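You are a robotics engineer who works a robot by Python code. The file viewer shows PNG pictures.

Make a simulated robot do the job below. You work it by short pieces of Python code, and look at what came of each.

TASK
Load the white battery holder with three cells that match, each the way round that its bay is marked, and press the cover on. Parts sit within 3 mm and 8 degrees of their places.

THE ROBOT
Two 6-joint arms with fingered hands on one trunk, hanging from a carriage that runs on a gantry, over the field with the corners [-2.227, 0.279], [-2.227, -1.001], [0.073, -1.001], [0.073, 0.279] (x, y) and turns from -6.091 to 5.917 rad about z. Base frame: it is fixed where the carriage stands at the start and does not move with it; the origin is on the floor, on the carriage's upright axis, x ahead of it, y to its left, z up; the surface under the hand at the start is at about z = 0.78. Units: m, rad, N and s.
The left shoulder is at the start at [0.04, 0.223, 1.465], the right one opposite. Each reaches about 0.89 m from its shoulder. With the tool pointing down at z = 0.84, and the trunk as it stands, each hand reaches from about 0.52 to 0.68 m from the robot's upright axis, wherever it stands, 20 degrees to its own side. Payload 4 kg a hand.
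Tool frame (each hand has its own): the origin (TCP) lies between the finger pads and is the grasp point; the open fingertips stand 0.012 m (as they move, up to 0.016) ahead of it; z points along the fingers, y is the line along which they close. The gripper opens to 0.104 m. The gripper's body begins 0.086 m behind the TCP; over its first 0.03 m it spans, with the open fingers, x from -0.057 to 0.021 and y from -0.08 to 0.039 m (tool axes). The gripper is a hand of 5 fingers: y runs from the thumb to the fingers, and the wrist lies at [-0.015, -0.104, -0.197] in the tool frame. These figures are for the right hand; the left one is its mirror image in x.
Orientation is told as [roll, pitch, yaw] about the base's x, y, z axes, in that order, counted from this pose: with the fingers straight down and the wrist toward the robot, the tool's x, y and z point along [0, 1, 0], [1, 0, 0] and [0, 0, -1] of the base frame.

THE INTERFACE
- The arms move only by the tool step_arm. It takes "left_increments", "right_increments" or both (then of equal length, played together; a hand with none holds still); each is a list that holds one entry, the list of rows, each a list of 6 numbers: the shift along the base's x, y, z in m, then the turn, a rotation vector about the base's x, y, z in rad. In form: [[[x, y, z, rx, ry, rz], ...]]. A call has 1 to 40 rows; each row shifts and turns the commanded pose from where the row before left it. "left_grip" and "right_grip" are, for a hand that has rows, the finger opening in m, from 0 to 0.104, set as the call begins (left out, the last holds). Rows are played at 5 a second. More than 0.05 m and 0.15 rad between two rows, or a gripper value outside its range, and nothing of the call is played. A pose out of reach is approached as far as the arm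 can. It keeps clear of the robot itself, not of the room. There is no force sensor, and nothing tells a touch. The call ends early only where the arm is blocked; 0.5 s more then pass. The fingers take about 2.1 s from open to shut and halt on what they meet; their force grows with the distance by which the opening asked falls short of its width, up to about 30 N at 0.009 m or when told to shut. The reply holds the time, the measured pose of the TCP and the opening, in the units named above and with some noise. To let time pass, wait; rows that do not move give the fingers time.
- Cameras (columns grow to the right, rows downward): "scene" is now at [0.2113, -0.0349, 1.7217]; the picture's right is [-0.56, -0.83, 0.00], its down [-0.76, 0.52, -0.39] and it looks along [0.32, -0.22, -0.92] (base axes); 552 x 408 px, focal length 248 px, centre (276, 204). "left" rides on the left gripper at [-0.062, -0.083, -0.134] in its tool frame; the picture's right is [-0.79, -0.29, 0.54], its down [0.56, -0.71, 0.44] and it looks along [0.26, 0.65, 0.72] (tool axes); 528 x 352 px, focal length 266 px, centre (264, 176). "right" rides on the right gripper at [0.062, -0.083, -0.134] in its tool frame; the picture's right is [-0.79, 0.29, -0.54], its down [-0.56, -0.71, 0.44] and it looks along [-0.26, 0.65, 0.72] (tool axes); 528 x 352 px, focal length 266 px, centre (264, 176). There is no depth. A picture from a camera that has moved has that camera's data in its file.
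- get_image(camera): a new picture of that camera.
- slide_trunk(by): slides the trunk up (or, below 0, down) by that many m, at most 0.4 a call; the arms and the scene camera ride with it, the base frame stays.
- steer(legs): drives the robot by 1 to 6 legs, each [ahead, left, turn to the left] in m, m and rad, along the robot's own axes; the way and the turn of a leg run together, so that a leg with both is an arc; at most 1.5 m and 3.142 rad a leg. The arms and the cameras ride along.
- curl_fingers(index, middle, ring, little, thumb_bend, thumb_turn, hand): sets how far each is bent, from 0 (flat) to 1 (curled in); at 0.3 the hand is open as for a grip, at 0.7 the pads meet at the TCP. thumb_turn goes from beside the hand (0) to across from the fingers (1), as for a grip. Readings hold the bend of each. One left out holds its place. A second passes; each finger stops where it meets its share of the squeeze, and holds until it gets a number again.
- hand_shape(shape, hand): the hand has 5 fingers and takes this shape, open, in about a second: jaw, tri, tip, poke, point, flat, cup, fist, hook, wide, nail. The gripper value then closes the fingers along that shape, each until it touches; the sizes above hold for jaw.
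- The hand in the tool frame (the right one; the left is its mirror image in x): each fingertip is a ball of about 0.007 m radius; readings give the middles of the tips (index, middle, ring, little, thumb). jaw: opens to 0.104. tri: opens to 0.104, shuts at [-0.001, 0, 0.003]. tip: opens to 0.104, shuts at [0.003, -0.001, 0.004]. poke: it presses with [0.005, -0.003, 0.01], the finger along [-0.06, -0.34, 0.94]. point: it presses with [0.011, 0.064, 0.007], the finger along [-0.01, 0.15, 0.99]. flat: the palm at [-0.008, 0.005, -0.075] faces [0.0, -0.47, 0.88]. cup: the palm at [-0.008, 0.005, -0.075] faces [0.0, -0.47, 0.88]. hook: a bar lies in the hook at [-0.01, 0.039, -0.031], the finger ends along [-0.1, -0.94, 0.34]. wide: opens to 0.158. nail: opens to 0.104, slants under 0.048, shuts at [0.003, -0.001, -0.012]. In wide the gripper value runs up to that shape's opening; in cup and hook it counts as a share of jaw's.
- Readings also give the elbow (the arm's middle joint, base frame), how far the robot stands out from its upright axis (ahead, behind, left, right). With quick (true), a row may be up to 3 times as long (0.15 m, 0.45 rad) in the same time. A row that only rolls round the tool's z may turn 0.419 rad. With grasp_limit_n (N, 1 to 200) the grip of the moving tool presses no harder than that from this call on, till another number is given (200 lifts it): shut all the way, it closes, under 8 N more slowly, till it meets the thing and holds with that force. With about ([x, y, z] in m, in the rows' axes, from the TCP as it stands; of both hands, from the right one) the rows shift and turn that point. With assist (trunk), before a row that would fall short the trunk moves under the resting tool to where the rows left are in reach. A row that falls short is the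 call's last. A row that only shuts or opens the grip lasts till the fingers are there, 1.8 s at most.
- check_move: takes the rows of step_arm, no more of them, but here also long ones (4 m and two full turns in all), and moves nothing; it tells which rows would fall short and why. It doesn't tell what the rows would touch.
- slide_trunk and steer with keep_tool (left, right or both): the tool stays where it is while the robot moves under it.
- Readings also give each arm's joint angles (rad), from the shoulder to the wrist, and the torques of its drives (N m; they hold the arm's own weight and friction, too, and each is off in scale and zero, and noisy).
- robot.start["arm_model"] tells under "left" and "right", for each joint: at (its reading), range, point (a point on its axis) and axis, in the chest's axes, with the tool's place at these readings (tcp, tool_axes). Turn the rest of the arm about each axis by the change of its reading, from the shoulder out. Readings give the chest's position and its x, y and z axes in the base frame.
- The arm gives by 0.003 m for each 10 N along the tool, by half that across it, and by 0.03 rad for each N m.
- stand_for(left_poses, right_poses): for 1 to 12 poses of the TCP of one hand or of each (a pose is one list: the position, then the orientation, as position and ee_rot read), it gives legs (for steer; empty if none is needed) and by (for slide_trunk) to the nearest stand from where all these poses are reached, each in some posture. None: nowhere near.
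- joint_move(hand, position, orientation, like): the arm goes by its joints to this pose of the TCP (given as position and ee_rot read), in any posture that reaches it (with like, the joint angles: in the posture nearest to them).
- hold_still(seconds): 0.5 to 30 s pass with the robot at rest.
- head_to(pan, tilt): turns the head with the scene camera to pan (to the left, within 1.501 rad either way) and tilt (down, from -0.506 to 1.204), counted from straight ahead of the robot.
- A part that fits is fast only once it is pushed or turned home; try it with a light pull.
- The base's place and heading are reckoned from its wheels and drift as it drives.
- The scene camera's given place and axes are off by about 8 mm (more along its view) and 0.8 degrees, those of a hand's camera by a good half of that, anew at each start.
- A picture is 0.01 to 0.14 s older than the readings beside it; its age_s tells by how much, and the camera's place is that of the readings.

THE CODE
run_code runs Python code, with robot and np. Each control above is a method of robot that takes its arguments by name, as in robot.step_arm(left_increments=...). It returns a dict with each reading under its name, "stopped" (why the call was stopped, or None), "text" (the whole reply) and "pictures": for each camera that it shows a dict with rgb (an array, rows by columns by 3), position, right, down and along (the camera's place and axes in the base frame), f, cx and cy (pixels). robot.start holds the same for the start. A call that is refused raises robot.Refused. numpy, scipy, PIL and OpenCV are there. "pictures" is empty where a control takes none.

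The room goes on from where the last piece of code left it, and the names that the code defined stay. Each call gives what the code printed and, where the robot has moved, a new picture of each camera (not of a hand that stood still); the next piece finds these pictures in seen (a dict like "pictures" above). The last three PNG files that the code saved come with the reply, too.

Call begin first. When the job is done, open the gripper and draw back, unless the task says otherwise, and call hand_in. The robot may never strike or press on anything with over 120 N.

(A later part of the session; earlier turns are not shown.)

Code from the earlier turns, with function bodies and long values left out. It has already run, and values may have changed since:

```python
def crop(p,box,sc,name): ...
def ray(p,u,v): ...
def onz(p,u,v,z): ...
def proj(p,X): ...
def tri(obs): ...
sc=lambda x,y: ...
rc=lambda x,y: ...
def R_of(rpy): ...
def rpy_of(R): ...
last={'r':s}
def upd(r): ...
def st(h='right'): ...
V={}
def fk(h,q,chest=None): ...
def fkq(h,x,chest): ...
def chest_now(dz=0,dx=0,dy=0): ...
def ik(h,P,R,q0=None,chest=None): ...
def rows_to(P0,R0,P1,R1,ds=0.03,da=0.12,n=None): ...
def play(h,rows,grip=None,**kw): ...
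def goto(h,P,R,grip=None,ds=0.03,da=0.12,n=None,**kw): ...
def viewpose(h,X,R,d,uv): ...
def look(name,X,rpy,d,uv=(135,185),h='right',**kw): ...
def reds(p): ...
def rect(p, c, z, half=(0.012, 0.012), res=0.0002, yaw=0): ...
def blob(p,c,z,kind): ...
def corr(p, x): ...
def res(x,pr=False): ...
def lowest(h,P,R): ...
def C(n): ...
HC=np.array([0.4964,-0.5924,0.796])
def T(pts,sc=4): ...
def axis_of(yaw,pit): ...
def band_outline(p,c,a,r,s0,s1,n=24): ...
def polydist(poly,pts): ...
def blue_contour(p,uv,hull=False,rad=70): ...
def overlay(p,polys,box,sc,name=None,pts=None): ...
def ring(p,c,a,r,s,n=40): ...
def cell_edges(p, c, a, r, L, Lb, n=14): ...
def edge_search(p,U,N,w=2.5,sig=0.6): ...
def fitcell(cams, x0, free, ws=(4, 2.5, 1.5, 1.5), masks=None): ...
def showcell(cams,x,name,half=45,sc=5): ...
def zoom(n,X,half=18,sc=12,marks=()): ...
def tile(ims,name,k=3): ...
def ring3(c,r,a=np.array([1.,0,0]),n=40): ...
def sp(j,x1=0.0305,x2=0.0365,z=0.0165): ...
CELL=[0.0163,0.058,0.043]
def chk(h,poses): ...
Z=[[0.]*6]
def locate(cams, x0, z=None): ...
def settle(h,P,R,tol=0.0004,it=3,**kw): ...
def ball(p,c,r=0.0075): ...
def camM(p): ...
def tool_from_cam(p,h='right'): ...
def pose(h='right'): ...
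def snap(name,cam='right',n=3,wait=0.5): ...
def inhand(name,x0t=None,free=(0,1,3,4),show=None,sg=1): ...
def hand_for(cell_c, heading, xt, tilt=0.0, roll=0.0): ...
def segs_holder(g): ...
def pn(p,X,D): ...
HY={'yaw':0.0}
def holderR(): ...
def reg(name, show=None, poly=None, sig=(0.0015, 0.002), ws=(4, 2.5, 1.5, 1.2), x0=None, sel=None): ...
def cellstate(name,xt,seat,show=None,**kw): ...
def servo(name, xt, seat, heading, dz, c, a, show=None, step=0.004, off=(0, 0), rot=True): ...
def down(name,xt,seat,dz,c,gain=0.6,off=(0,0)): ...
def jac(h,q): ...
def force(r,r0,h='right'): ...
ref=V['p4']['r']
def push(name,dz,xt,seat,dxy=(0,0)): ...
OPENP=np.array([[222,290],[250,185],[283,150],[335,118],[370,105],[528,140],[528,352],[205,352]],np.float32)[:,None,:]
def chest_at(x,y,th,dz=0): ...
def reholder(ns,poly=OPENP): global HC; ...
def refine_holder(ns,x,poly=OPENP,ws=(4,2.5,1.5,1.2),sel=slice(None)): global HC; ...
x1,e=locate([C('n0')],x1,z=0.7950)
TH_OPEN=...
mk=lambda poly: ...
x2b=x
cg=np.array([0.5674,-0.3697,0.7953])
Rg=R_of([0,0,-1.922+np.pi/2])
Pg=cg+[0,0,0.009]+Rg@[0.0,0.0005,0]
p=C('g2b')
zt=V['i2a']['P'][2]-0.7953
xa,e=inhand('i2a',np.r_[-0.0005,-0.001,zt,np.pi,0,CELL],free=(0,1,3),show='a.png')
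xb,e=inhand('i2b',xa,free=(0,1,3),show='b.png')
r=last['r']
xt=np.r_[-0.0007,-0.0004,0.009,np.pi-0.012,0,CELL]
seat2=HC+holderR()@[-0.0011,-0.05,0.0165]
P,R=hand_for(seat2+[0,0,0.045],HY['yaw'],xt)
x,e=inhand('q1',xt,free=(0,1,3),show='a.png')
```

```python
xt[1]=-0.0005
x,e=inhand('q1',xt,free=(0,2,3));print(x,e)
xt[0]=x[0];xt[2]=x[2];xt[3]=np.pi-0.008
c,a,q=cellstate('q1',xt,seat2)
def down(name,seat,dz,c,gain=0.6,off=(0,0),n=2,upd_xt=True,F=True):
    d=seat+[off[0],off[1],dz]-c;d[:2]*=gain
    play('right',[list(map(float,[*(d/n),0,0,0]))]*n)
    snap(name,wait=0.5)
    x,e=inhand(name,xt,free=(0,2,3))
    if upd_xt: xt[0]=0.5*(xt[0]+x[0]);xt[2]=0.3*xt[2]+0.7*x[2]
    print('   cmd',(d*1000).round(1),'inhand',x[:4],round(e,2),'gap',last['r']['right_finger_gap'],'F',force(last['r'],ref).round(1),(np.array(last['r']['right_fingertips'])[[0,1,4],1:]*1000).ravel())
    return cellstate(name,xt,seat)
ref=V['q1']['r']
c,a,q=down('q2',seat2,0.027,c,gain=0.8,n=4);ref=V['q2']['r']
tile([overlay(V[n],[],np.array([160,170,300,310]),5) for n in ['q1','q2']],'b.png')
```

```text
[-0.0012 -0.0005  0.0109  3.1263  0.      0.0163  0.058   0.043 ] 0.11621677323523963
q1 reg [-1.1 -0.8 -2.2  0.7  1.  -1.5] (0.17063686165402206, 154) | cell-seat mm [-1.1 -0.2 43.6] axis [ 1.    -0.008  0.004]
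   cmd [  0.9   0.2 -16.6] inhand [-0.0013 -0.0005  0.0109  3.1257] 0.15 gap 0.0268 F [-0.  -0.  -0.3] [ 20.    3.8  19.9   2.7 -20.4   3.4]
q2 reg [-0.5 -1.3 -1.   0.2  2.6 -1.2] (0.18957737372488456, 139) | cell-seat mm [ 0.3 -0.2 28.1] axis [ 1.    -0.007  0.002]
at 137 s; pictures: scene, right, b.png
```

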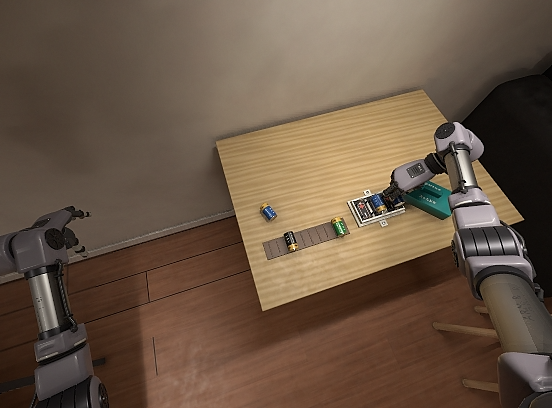

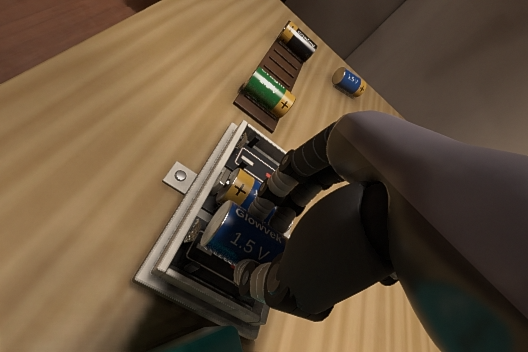

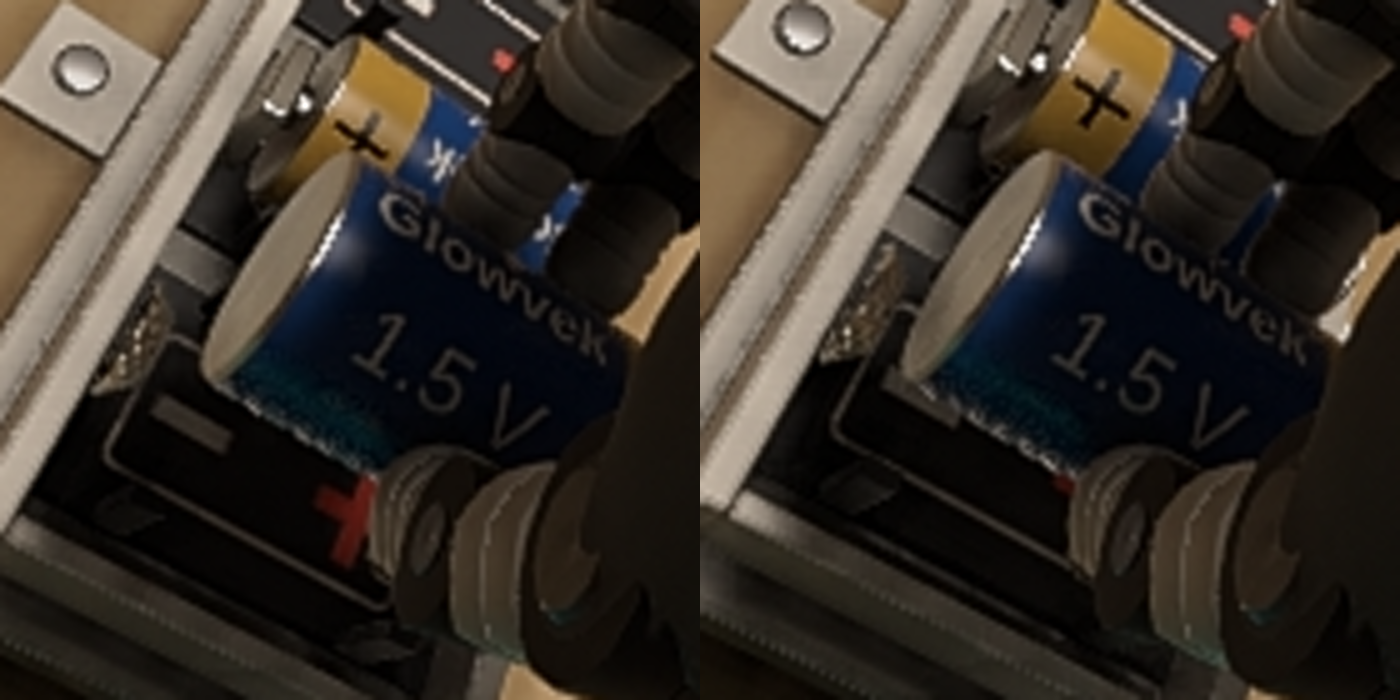

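```python
for i,dz in enumerate([0.023,0.019,0.015,0.011,0.007]):
    c,a,q=down('q%d'%(i+3),seat2,dz,c,gain=0.5)
    F=force(last['r'],ref)
    if F[2]>(2.5 if dz>0.012 else 9): break
tile([overlay(V[n],[],np.array([160,170,300,310]),5) for n in ['q%d'%(i+2),'q%d'%(i+3)]],'b.png')
```

```text
cmd [-0.2  0.1 -5.1] inhand [-0.0014 -0.0005  0.0113  3.1214] 0.21 gap 0.0268 F [ 0.1  0.4 -0.6] [ 20.    3.8  19.9   2.7 -20.4   3.4]
q3 reg [-0.8  1.5 -0.6 -0.7  0.8 -0.5] (0.1900964021540001, 116) | cell-seat mm [-0.2  4.  22.9] axis [ 1.    -0.007  0.003]
   cmd [ 0.1 -2.  -3.9] inhand [-0.0007 -0.0005  0.0139  3.1923] 0.3 gap 0.0255 F [0.1 0.1 0. ] [ 20.    3.8  20.1   3.5 -20.4   3.4]
q4 reg [-1.   0.3 -0.3 -0.1 -0.3  0.4] (0.18150956011763564, 117) | cell-seat mm [-0.4  0.6 17.6] axis [ 1.    -0.007  0.004]
   cmd [ 0.2 -0.3 -2.6] inhand [-0.0016 -0.0005  0.014   3.1833] 0.35 gap 0.0256 F [ 0.   0.1 -0.4] [ 20.    3.8  20.6   2.6 -20.4   3.4]
q5 reg [-0.5 -1.1 -0.8  0.1  1.5 -0.9] (0.1807394441428699, 133) | cell-seat mm [ 0.8 -1.7 12.8] axis [ 1.    -0.007  0.003]
   cmd [-0.4  0.8 -1.8] inhand [-0.001  -0.0005  0.0143  3.1915] 0.25 gap 0.0256 F [ 0.  -0.  -0.1] [ 20.    3.8  20.6   2.6 -20.4   3.4]
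q6 reg [-0.  -0.7 -1.4  0.1  0.5 -1.4] (0.17924548759096784, 132) | cell-seat mm [-0.1 -2.1 10.9] axis [ 1.    -0.008  0.001]
   cmd [ 0.1  1.  -3.9] inhand [-0.0004 -0.0005  0.0136  3.2038] 0.26 gap 0.0264 F [0.9 0.1 0.1] [ 20.    3.8  20.6   2.6 -21.    3.1]
q7 reg [ 0.5  1.1 -1.5 -0.   5.3  0. ] (0.20423536471439002, 110) | cell-seat mm [-0.2  3.3  7.5] axis [ 1.    -0.007 -0.   ]
at 144 s; pictures: scene, right, b.png
```

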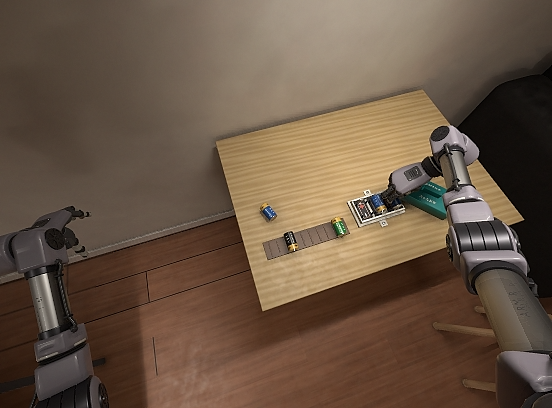

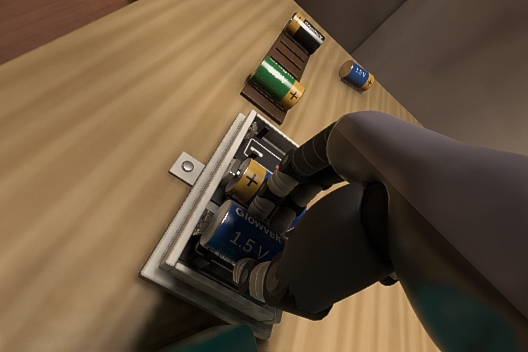

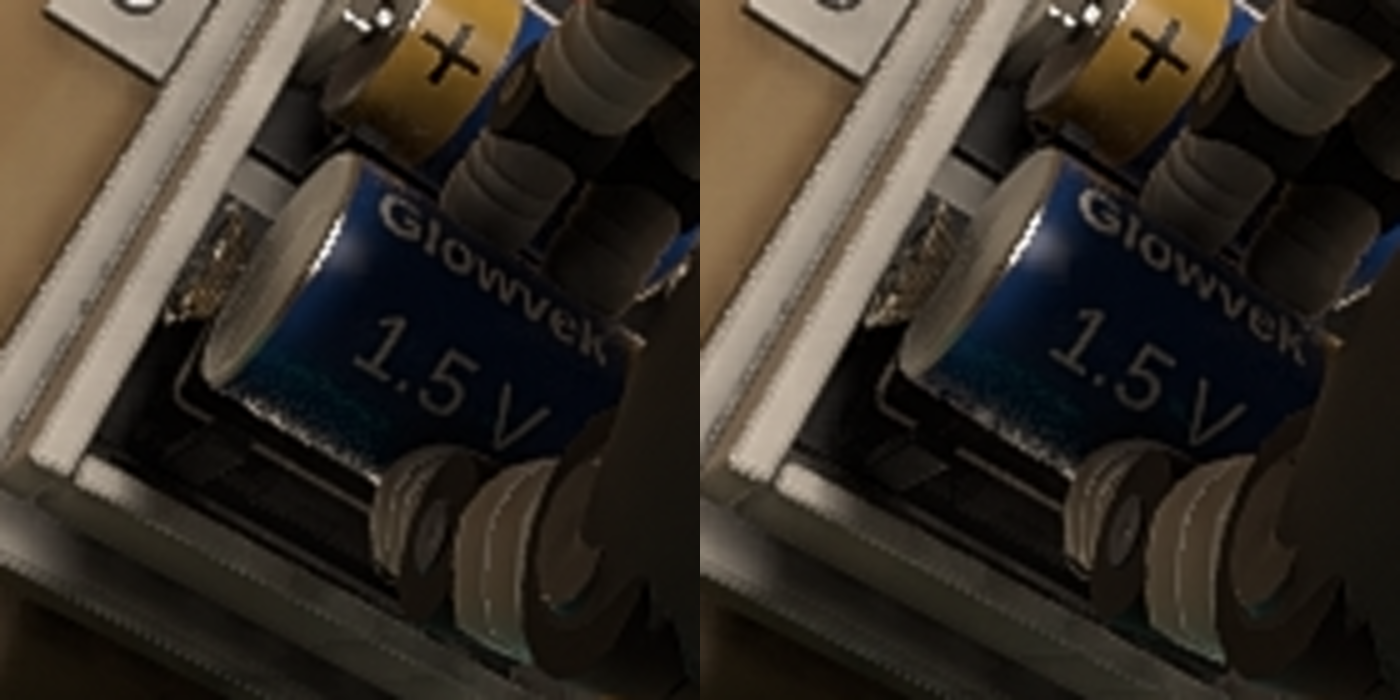

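```python
xt[0]=-0.0012;xt[2]=0.011
for n in ['q2','q3','q4','q5','q6','q7']:
    p=V[n];r=p['r'];print(n,'raw',((p['P']+p['R']@xt[:3]-seat2)*1000).round(1),'read',((np.array(r['right_position'])+p['R']@xt[:3]-seat2)*1000).round(1),'fk',((fk('right',r['right_joint angles'])[0]+p['R']@xt[:3]-seat2)*1000).round(1))
    best=None
    for x0 in [np.zeros(6),[0,-0.002,-0.001,0,0,0],[0,0.002,-0.001,0,0,0]]:
        q=reg(n,x0=x0,ws=(2.5,1.5,1.2));print('    ',(q['regx']*1000).round(1),q['regerr'],((q['P']+q['R']@xt[:3]-seat2)*1000).round(1))
q=reg('q7','a.png',x0=[0,-0.002,-0.001,0,0,0],ws=(2.5,1.5,1.2))
p=C('q7');P,R=p['P'],p['R'];U,_=cell_edges(p,P+R@xt[:3],R@axis_of(xt[3],0),*CELL)
overlay(p,[],np.array([170,170,310,310]),7,'b.png',pts=np.vstack(U));
```

```text
q2 raw [ 1.   1.2 29.1] read [ 3.6  1.5 28.1] fk [ 1.6  1.5 28.4]
     [-0.7 -1.2 -1.2  0.3  1.4 -1.3] (0.19480717378151002, 140) [ 0.2 -0.1 27.8]
     [-0.4 -1.3 -1.   0.3  2.8 -1.2] (0.17568059244809325, 139) [ 0.3 -0.2 27.9]
     [-0.8  2.7 -1.  -0.2  0.7 -1.3] (0.1723781138259755, 113) [ 0.2  3.7 28. ]
q3 raw [ 0.5  2.7 23.9] read [ 0.6  2.6 24.3] fk [ 1.4  1.5 24.2]
     [-0.8  1.5 -0.7 -0.5  0.6 -0.3] (0.2034943820105696, 117) [-0.3  4.1 23. ]
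     [-0.6 -2.3 -1.2  0.7  1.1 -0.1] (0.18724314355453228, 136) [-0.2  0.4 22.6]
     [-0.7  1.5 -0.9 -0.1  1.2 -0.6] (0.20613404895901483, 116) [-0.3  4.1 22.9]
q4 raw [ 0.8  0.3 20. ] read [ 1.7  0.6 20. ] fk [ 1.6 -0.  20.1]
     [-1.1  0.3 -0.2  0.  -0.4  0.1] (0.17433255723042584, 118) [-0.2  0.6 19.8]
     [-0.7 -1.4 -1.6 -0.   1.  -0. ] (0.1972369480343497, 132) [-0.1 -1.1 18.3]
     [-0.3  2.6 -1.9  0.1  2.5  0.4] (0.18297575779503794, 112) [ 0.   2.9 17.9]
q5 raw [ 1.3 -0.5 16.4] read [ 2.2 -0.3 17.1] fk [ 2.5 -0.4 16.7]
     [-0.4 -1.1 -0.8  0.3  1.9 -1.1] (0.18658429461711748, 133) [ 0.7 -1.6 15.4]
     [-0.3 -1.1 -0.8  0.1  2.8 -1.1] (0.1776520716636592, 133) [ 0.7 -1.6 15.4]
     [ 0.4  3.3 -1.3  0.5  6.2 -1. ] (0.18543686158576378, 119) [ 0.9  2.8 14.7]
q6 raw [-0.1 -1.2 15.5] read [ 2.3  0.4 16.2] fk [ 2.4 -1.  16.3]
     [ 0.  -0.8 -1.4  0.1  0.4 -1. ] (0.1718204332746651, 132) [-0.  -2.  14.1]
     [-0.  -0.8 -1.3  0.1  0.3 -1.2] (0.19000134199740726, 131) [-0.1 -2.1 14.2]
     [ 0.   2.6 -1.4  0.3  0.5 -0.8] (0.1919784549014991, 101) [-0.1  1.4 14.1]
q7 raw [ 0.5  2.2 12.1] read [ 2.5  1.7 12.7] fk [ 2.4  1.7 12.2]
     [-0.5 -0.6 -0.5 -0.5  0.1  0.1] (0.1762103286170177, 111) [-0.   1.5 11.6]
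     [ 0.3 -2.3 -1.7 -0.2  4.2 -0. ] (0.17573738190763277, 131) [ 0.2 -0.2 10.1]
     [ 1.3  2.1 -2.   0.3  9.7 -0.3] (0.16781003060395974, 114) [0.4 4.4 9.5]
at 144 s; pictures: a.png, b.png
```

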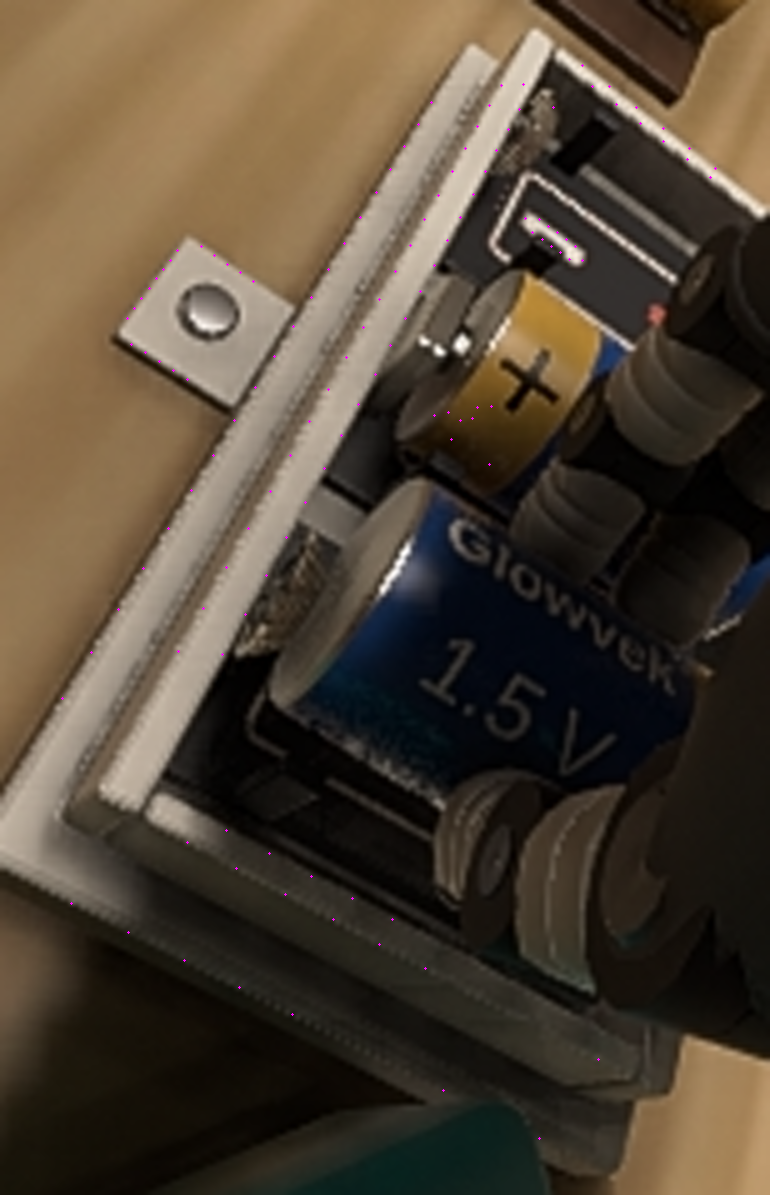

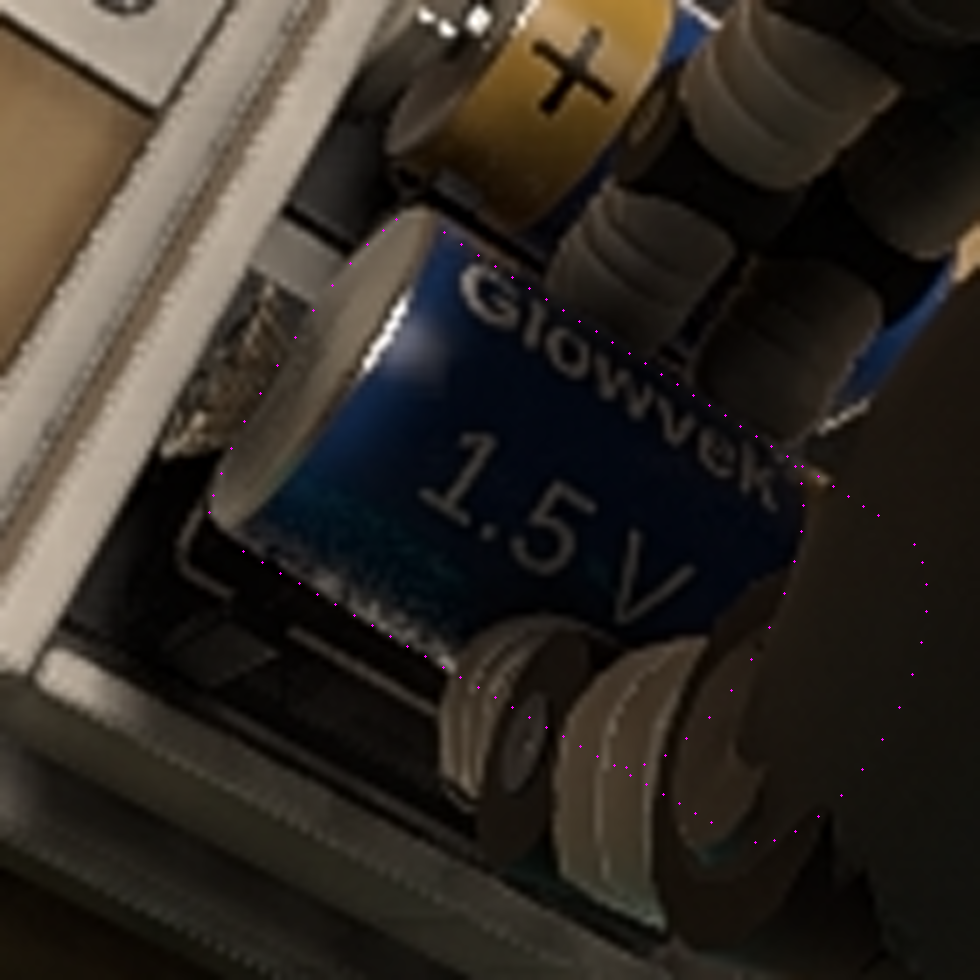

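```python
_reg=reg
def reg(name,show=None,poly=None,**kw):
    best=None
    for dy in(0,-0.002,0.002):
        for dx in ((0,-0.002,0.002) if dy==0 else (0,)):
            q=_reg(name,None,poly,x0=[dx,dy,-0.0005,0,0,0],ws=(2.5,1.5,1.2),**kw)
            if best is None or q['regerr'][1]>best['regerr'][1]: best=q
    if show: _reg(name,show,poly,x0=best['regx'],ws=(1.2,),**kw)
    return best
def push(name,dz,seat,dxy=(0,0)):
    play('right',[[float(dxy[0]),float(dxy[1]),-dz,0,0,0]]);snap(name)
    F=force(last['r'],ref)
    print('   F',F.round(1),'gap',last['r']['right_finger_gap'],(np.array(last['r']['right_fingertips'])[[0,1,4],1:]*1000).ravel())
    c,a,q=cellstate(name,xt,seat);return F,c
for i in range(7):
    F,c=push('q1%d'%i,0.003,seat2)
    if F[2]>11: break
tile([overlay(V[n],[],np.array([160,170,300,310]),5) for n in ['q10','q1%d'%i]],'b.png')
```

```text
F [-0.1 -0.6  3.5] gap 0.0267 [ 20.    3.8  20.6   2.6 -21.    3.1]
q10 reg [-1.1 -0.7 -1.3 -0.2  0.6 -0.2] (0.22248227044416413, 135) | cell-seat mm [0.6 0.2 8.4] axis [ 1.    -0.007  0.003]
   F [-0.8  0.5  5.2] gap 0.0281 [ 20.    3.8  20.6   2.6 -21.6   1.7]
q11 reg [-0.5 -2.  -1.  -0.1  1.4 -0.9] (0.1795413843770726, 133) | cell-seat mm [ 0.6 -0.   5.2] axis [ 1.    -0.008  0.002]
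   F [0.3 0.6 6.1] gap 0.0282 [ 20.    3.8  20.6   2.6 -21.6   1.7]
q12 reg [-0.9 -1.4 -2.1 -0.5  1.1 -1. ] (0.1982594384746646, 130) | cell-seat mm [0.3 0.1 1.8] axis [ 1.    -0.007  0.005]
   F [-1.4  1.4  8.8] gap 0.028 [ 21.1   3.5  20.6   2.6 -19.7   2. ]
q13 reg [-0.4 -1.9 -0.4 -0.1  1.4 -0.9] (0.1983776600880818, 130) | cell-seat mm [ 0.4 -0.5  0.7] axis [ 1.    -0.007  0.004]
   F [-3.1  3.6 15.3] gap 0.0283 [ 21.1   3.5  21.7   2.4 -19.7   2. ]
q14 reg [-1.2 -1.7 -1.2 -0.8  0.7 -0. ] (0.1818558906342057, 131) | cell-seat mm [ 0.5 -1.3 -0.3] axis [ 1.    -0.004  0.006]
at 149 s; pictures: scene, right, b.png
```

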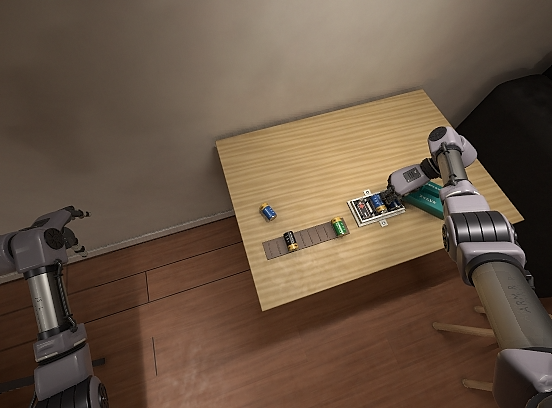

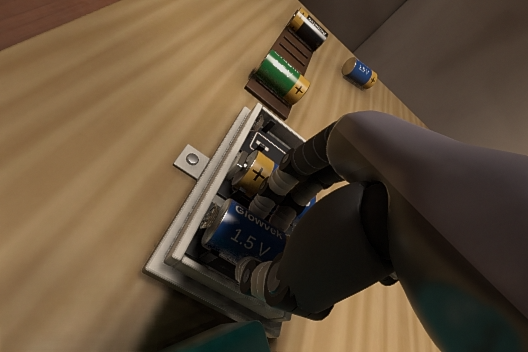

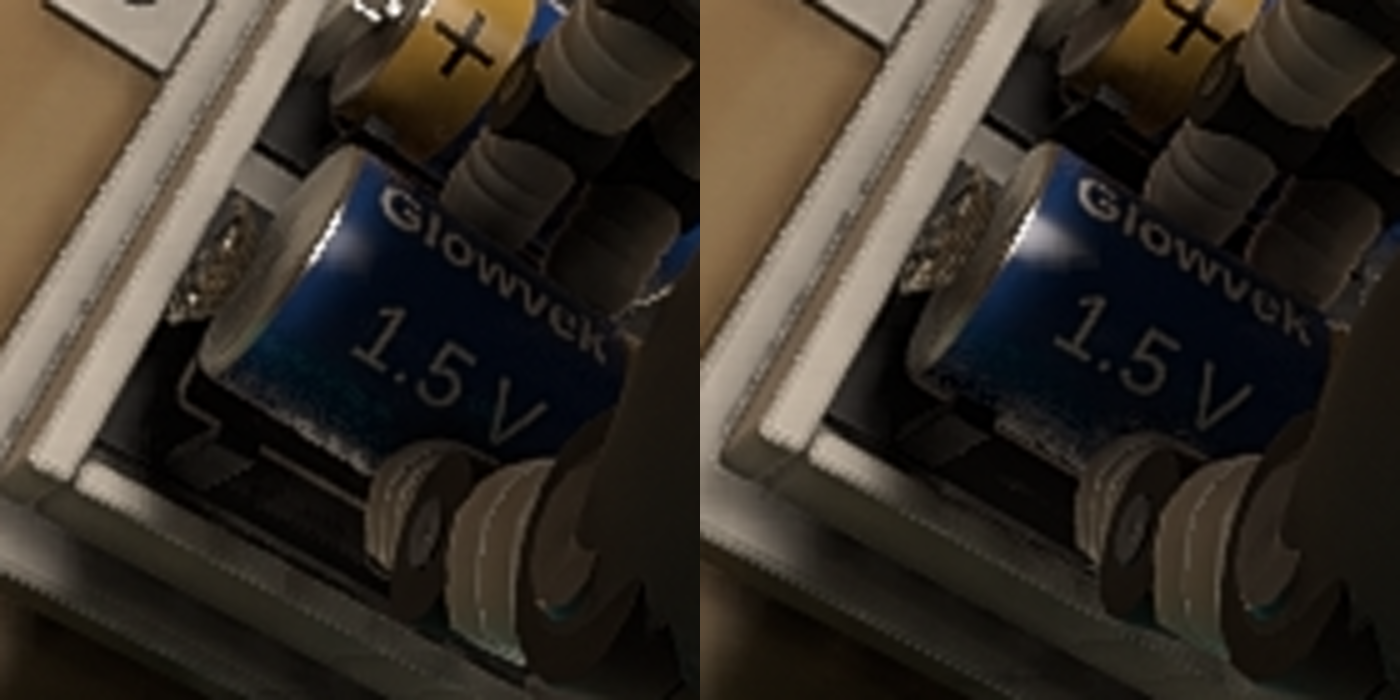

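```python
play('right',[[0,0,0.004,0,0,0]]);print(force(last['r'],ref))
for g_ in [0.034]:
    r=play('right',Z,grip=g_);r=upd(robot.hold_still(seconds=0.5));print(g_,r['right_finger_gap'],(np.array(r['right_fingertips'])[[0,1,4]]*1000).ravel(),force(r,ref).round(1))
play('right',[[0,0,0.004,0,0,0]]*5+[[0,0,0.02,0,0,0]]*2)
look('m3',HC,(0,0.45,0.8),0.26,(130,190),grip=0.055)
look('m4',HC,(0,0.0,0.0),0.27,(140,180))
qs=[reg(n,poly=OPENP) for n in ['m3','m4']]
for seat,hd in [(HC+[0.0011,0,0.0165],np.pi),(seat2,0)]:
    x,e=fitcell(qs,np.r_[seat,hd,0,CELL],[0,1,2,3,4],ws=(2,1.5,1.2));print(holderR().T@(x[:3]-HC)*1000,x[3:5],e)
showcell(qs,x,'a.png',half=50,sc=6)
```

```text
[-1.8975 -0.5689  5.8516]
0.034 0.0326 [  8.4  23.8   4.3 -10.1  22.2   3.1  -0.6 -22.1   3.2] [-0.9 -2.7  4.8]
goto err mm [-0.1 -0.9 -1.3] mrad [-1. -2.  0.]
m3 [0. 0. 0.] [ 0.5733 -0.6389  0.8972]
goto err mm [-2.7  1.3  0.4] mrad [-0.  4.  5.]
m4 [0. 0. 0.] [ 0.4554 -0.68    0.9003]
[ 1.2508  0.5311 16.0413] [3.1388 0.0213] 0.218854358553043
[ -1.0587 -50.4017  17.9407] [-0.0121  0.0742] 0.16828167682185258
at 159 s; pictures: scene, right, a.png
```

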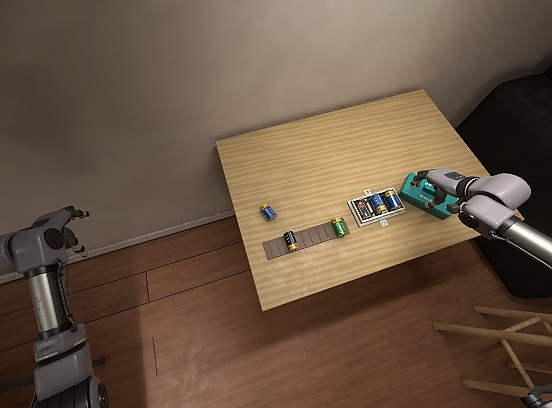

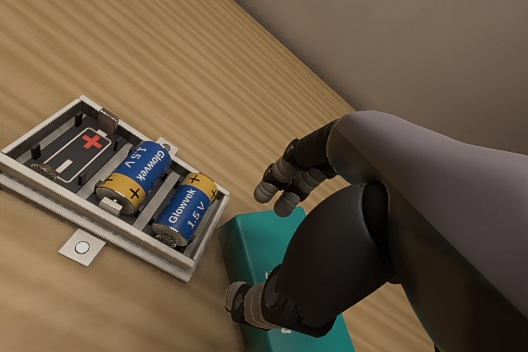

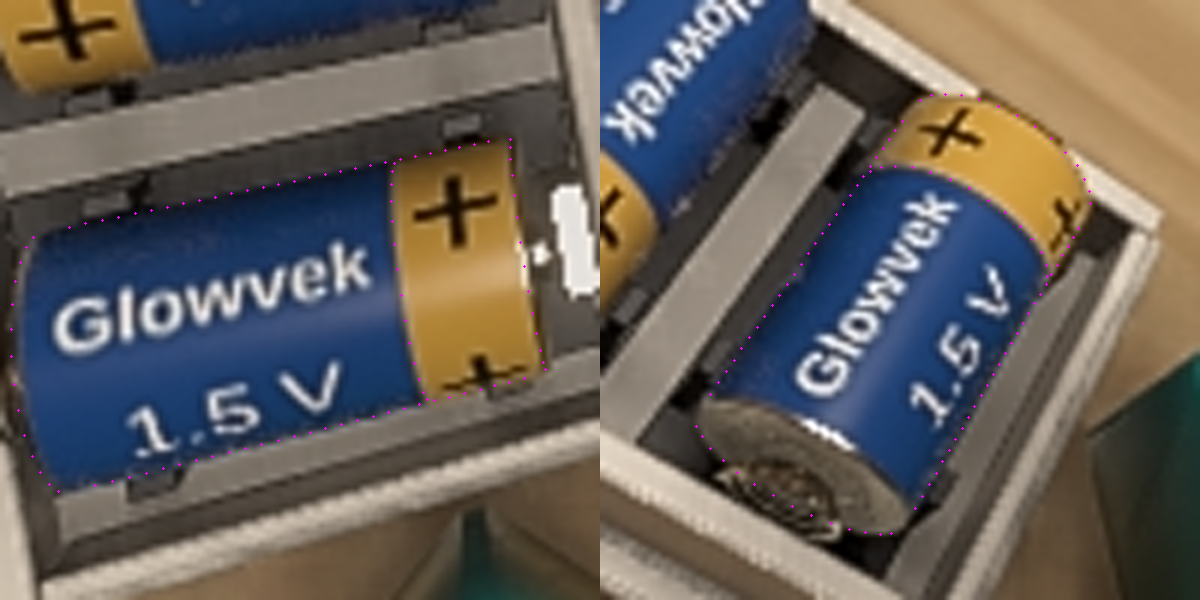

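```python
ims=[]
for n in ['n2','m4']:
    q=reg(n,poly=OPENP);im,_=rect(q,[0.50,-0.71],0.8225,(0.05,0.05),0.00025);ims.append(im.clip(0,255).astype(np.uint8))
tile(ims,'b.png')
goto('right',[0.55,-0.45,0.92],R_of([0,0.0,1.0]),grip=0.055)
Rg=R_of([0,0,x1[3]+np.pi/2])
goto('right',x1[:3]+[0,-0.03,0.09],Rg,ds=0.03)
goto('right',x1[:3]+[0,0,0.05],Rg,ds=0.015)
snap('g1');p=C('g1');st()
x1b,e=fitcell([p],x1,[0,1,3],ws=(4,3,2,1.5,1.2),masks=[mk(TH_OPEN)]);print(x1b,e,x1)
showcell([p,C('n0')],x1b,'a.png')
```

```text
goto err mm [ 2.9 -0.6 -1.1] mrad [ 8. -1. -6.]
goto err mm [-0.2 -0.5  2.9] mrad [-5. -7.  5.]
goto err mm [-1.1  1.  -0.2] mrad [ 4. -3. -2.]
right pos [0.591, -0.2279, 0.8463] rot [0.003, 0.005, 1.927] gap 0.0536 q [0.698, -0.148, 0.0, 0.925, 0.517, -1.778, -1.752] t 165.2
[ 0.5916 -0.2286  0.795   0.3277  0.      0.0163  0.058   0.043 ] 0.21032475396158823 [ 0.5897 -0.2277  0.795   0.3512  0.      0.0163  0.058   0.043 ]
at 165 s; pictures: scene, right, b.png, a.png
```

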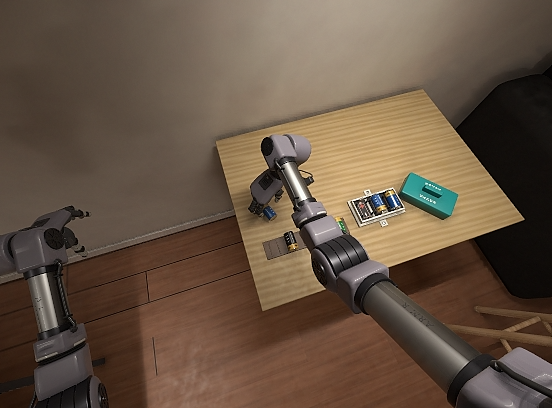

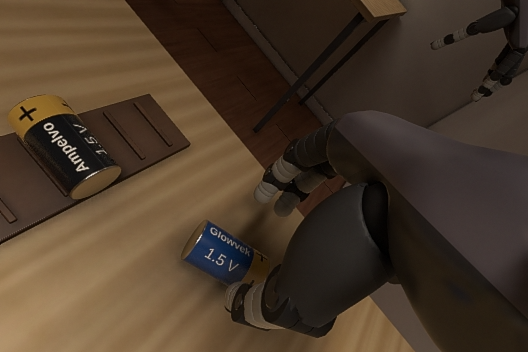

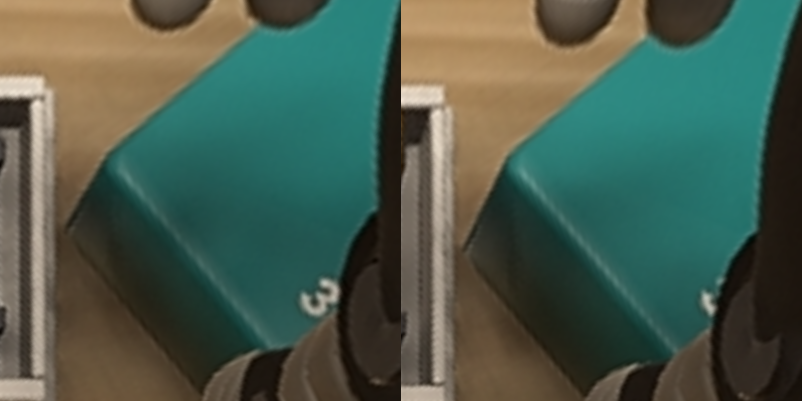

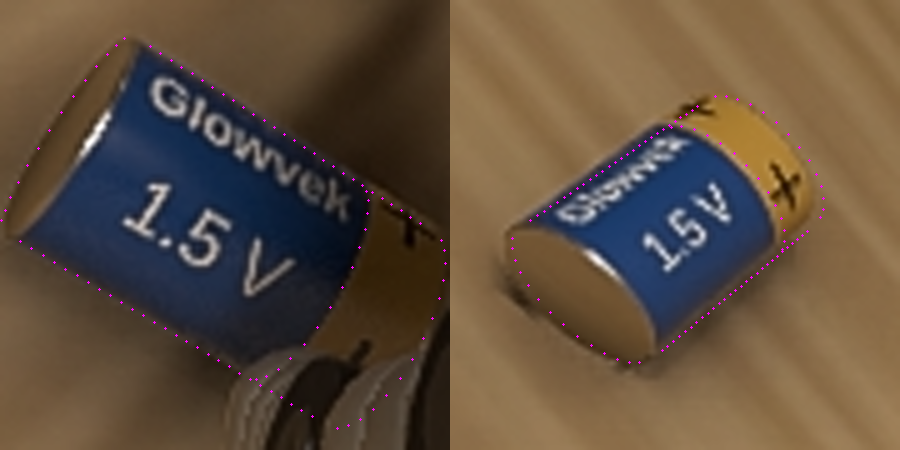

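```python
cg=np.array([0.5912,-0.2284,0.7953]);Rg=R_of([0,0,0.335+np.pi/2]);Pg=cg+[0,0,0.008]+Rg@[0.0,0.0005,0]
goto('right',Pg+[0,0,0.015],Rg,ds=0.01)
goto('right',Pg,Rg,ds=0.005)
snap('g1b');p=C('g1b')
x,e=fitcell([p],x1b,[0,1,3],ws=(3,2,1.5,1.2),masks=[mk(TH_OPEN)]);print(x,e,'in tool',p['R'].T@(x[:3]-p['P']),p['P'],last['r']['right_position'],fk('right',last['r']['right_joint angles'])[0])
showcell([p],x,'a.png',half=60)
```

```text
goto err mm [-0.1 -2.3 -0.3] mrad [0. 4. 3.]
goto err mm [ 1.4 -0.2 -0.4] mrad [2. 3. 1.]
[ 0.5905 -0.2295  0.795   0.3201  0.      0.0163  0.058   0.043 ] 0.22272380699795472 in tool [-0.0004 -0.0021  0.0087] [ 0.5894 -0.2276  0.8037] [0.5913, -0.2277, 0.8047] [ 0.5919 -0.2273  0.8031]
at 168 s; pictures: scene, right, a.png
```

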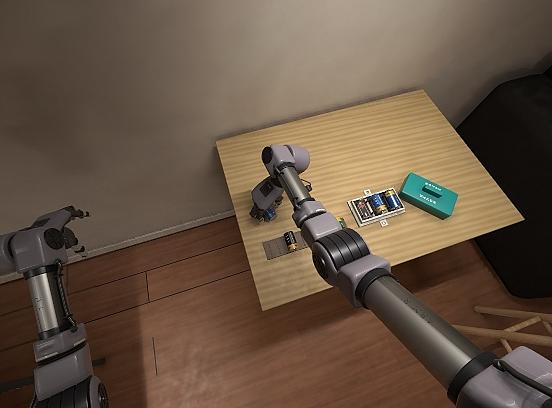

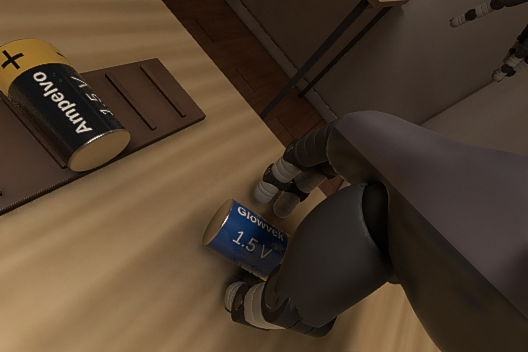

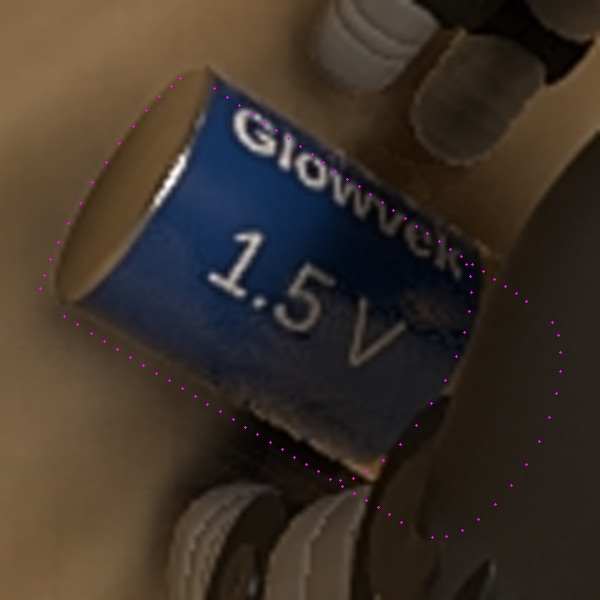

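```python
r=play('right',Z,grip=0.040)
r=play('right',Z,grip=0.0,grasp_limit_n=10)
r=upd(robot.hold_still(seconds=1.0))
print(r['right_finger_gap'],(np.array(r['right_fingertips'])[[0,1,4]]*1000).ravel())
snap('i1a');zt=V['i1a']['P'][2]-0.7953;print(zt)
xa,e=inhand('i1a',np.r_[-0.001,-0.0007,zt,np.pi,0,CELL],free=(0,1,3),show='a.png');print(xa,e)
r=play('right',[[0,0,0.005,0,0,0]]*4)
snap('i1b');xb,e=inhand('i1b',xa,free=(0,1,3),show='b.png');print(xb,e)
r=last['r'];print(r['right_finger_gap'],(np.array(r['right_fingertips'])[[0,1,4]]*1000).ravel())
```

```text
0.0292 [  6.9  21.3   3.1 -10.7  21.    3.5   0.8 -21.3   1.8]
0.008481890536888526
[-0.0011  0.0003  0.0085  3.1291  0.      0.0163  0.058   0.043 ] 0.17360983436608676
[-0.0012  0.0002  0.0085  3.1236  0.      0.0163  0.058   0.043 ] 0.2609605929515629
0.0291 [  6.9  21.3   3.1 -10.7  21.    3.5   0.8 -21.3   1.8]
at 174 s; pictures: scene, right, a.png, b.png
```

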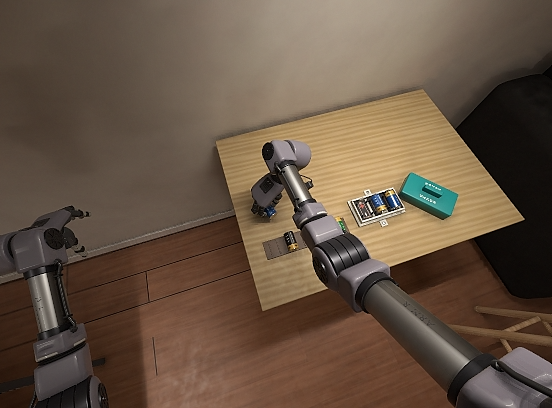

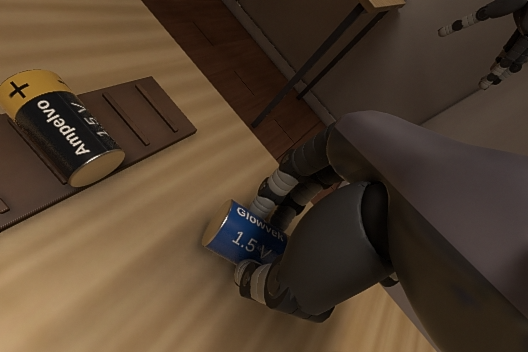

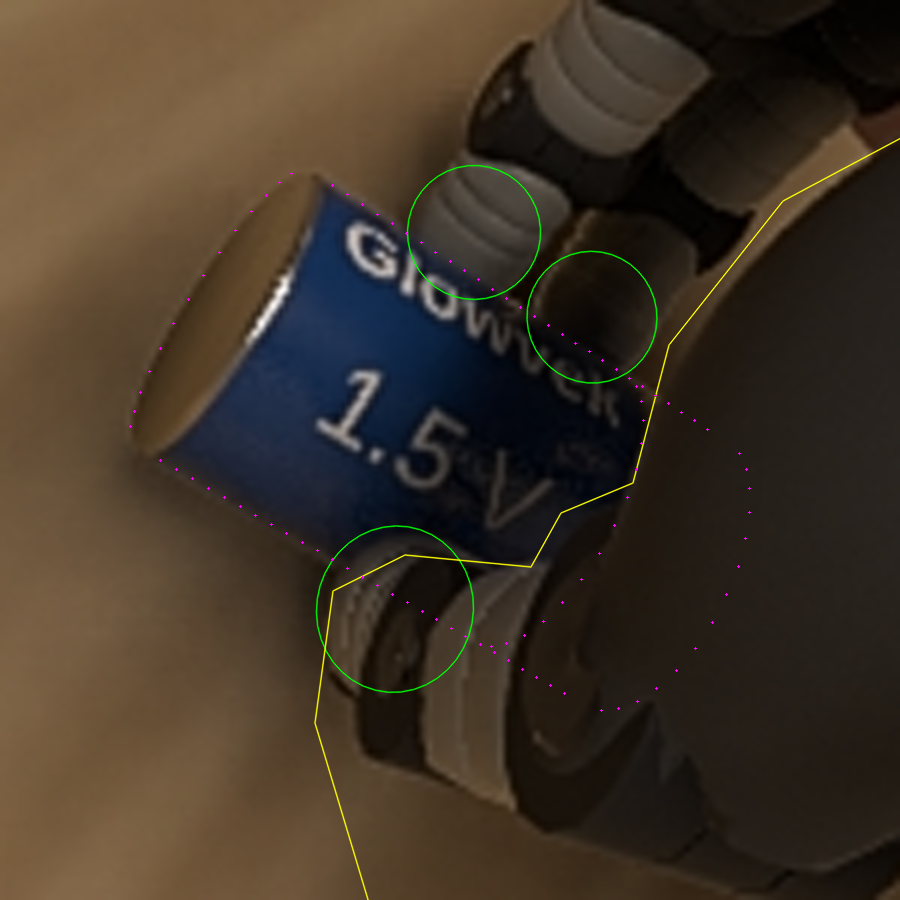

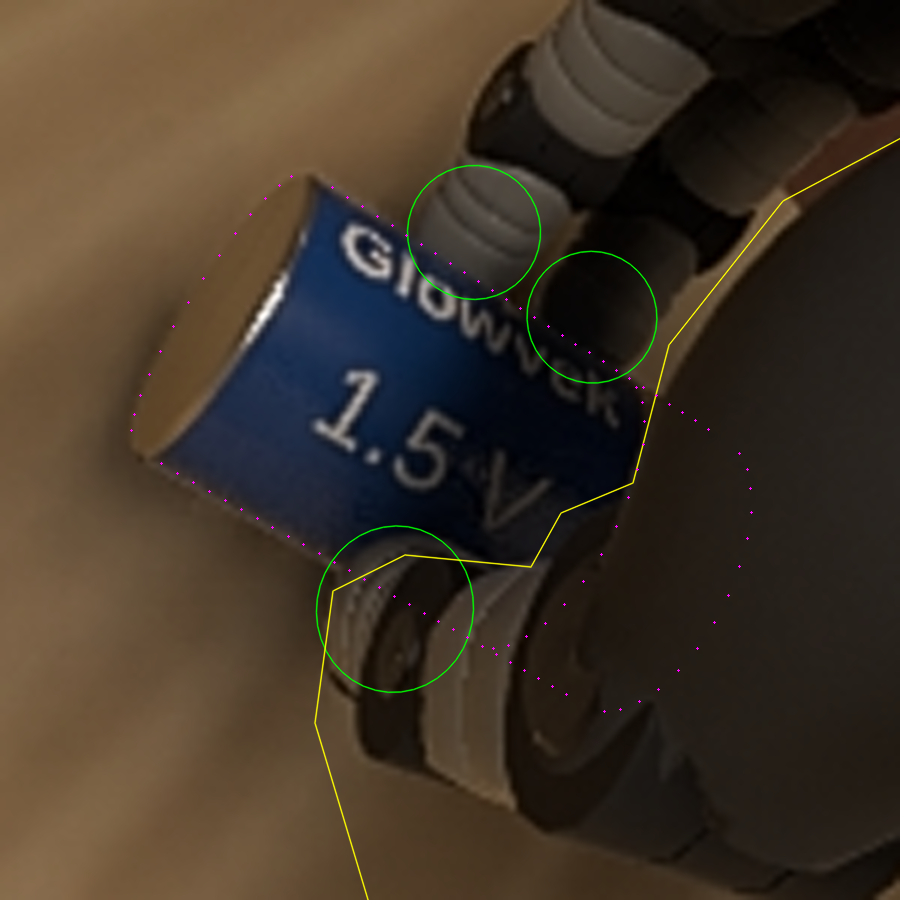

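```python
xt=np.r_[-0.0012,0.0,0.0085,np.pi-0.014,0,CELL]
seat0=HC+holderR()@[-0.0011,0.05,0.0165]
play('right',[[0,-0.003,0.015,0,0,0]]*4)
P,R=hand_for(seat0+[0,0,0.075],HY['yaw'],xt);print(P,rpy_of(R))
goto('right',P,R,da=0.1,ds=0.025)
P,R=hand_for(seat0+[0,0,0.042],HY['yaw'],xt)
goto('right',P,R,ds=0.01)
snap('r1');x,e=inhand('r1',xt,free=(0,2,3),show='a.png');print(x,e);st()
c,a,q=cellstate('r1',xt,seat0,'b.png')
```

```text
[ 0.4934 -0.5435  0.8949] [0.     0.     1.5583]
goto err mm [ 1.   0.5 -1.3] mrad [-3.  1. -1.]
goto err mm [-2.3  2.  -0.2] mrad [ 2. -4. -2.]
[-0.0011  0.      0.0103  3.1161  0.      0.0163  0.058   0.043 ] 0.2138826594163838
right pos [0.496, -0.5444, 0.8619] rot [0.004, 0.004, 1.56] gap 0.0264 q [0.34, 0.595, 0.0, 1.346, 1.215, -1.768, -1.574] t 180.0
r1 reg [-0.  -1.7 -1.8 -0.2  3.1 -0.5] (0.145622106308339, 108) | cell-seat mm [ 0.6 -2.9 40.1] axis [ 1.     0.001 -0.007]
at 180 s; pictures: scene, right, a.png, b.png
```

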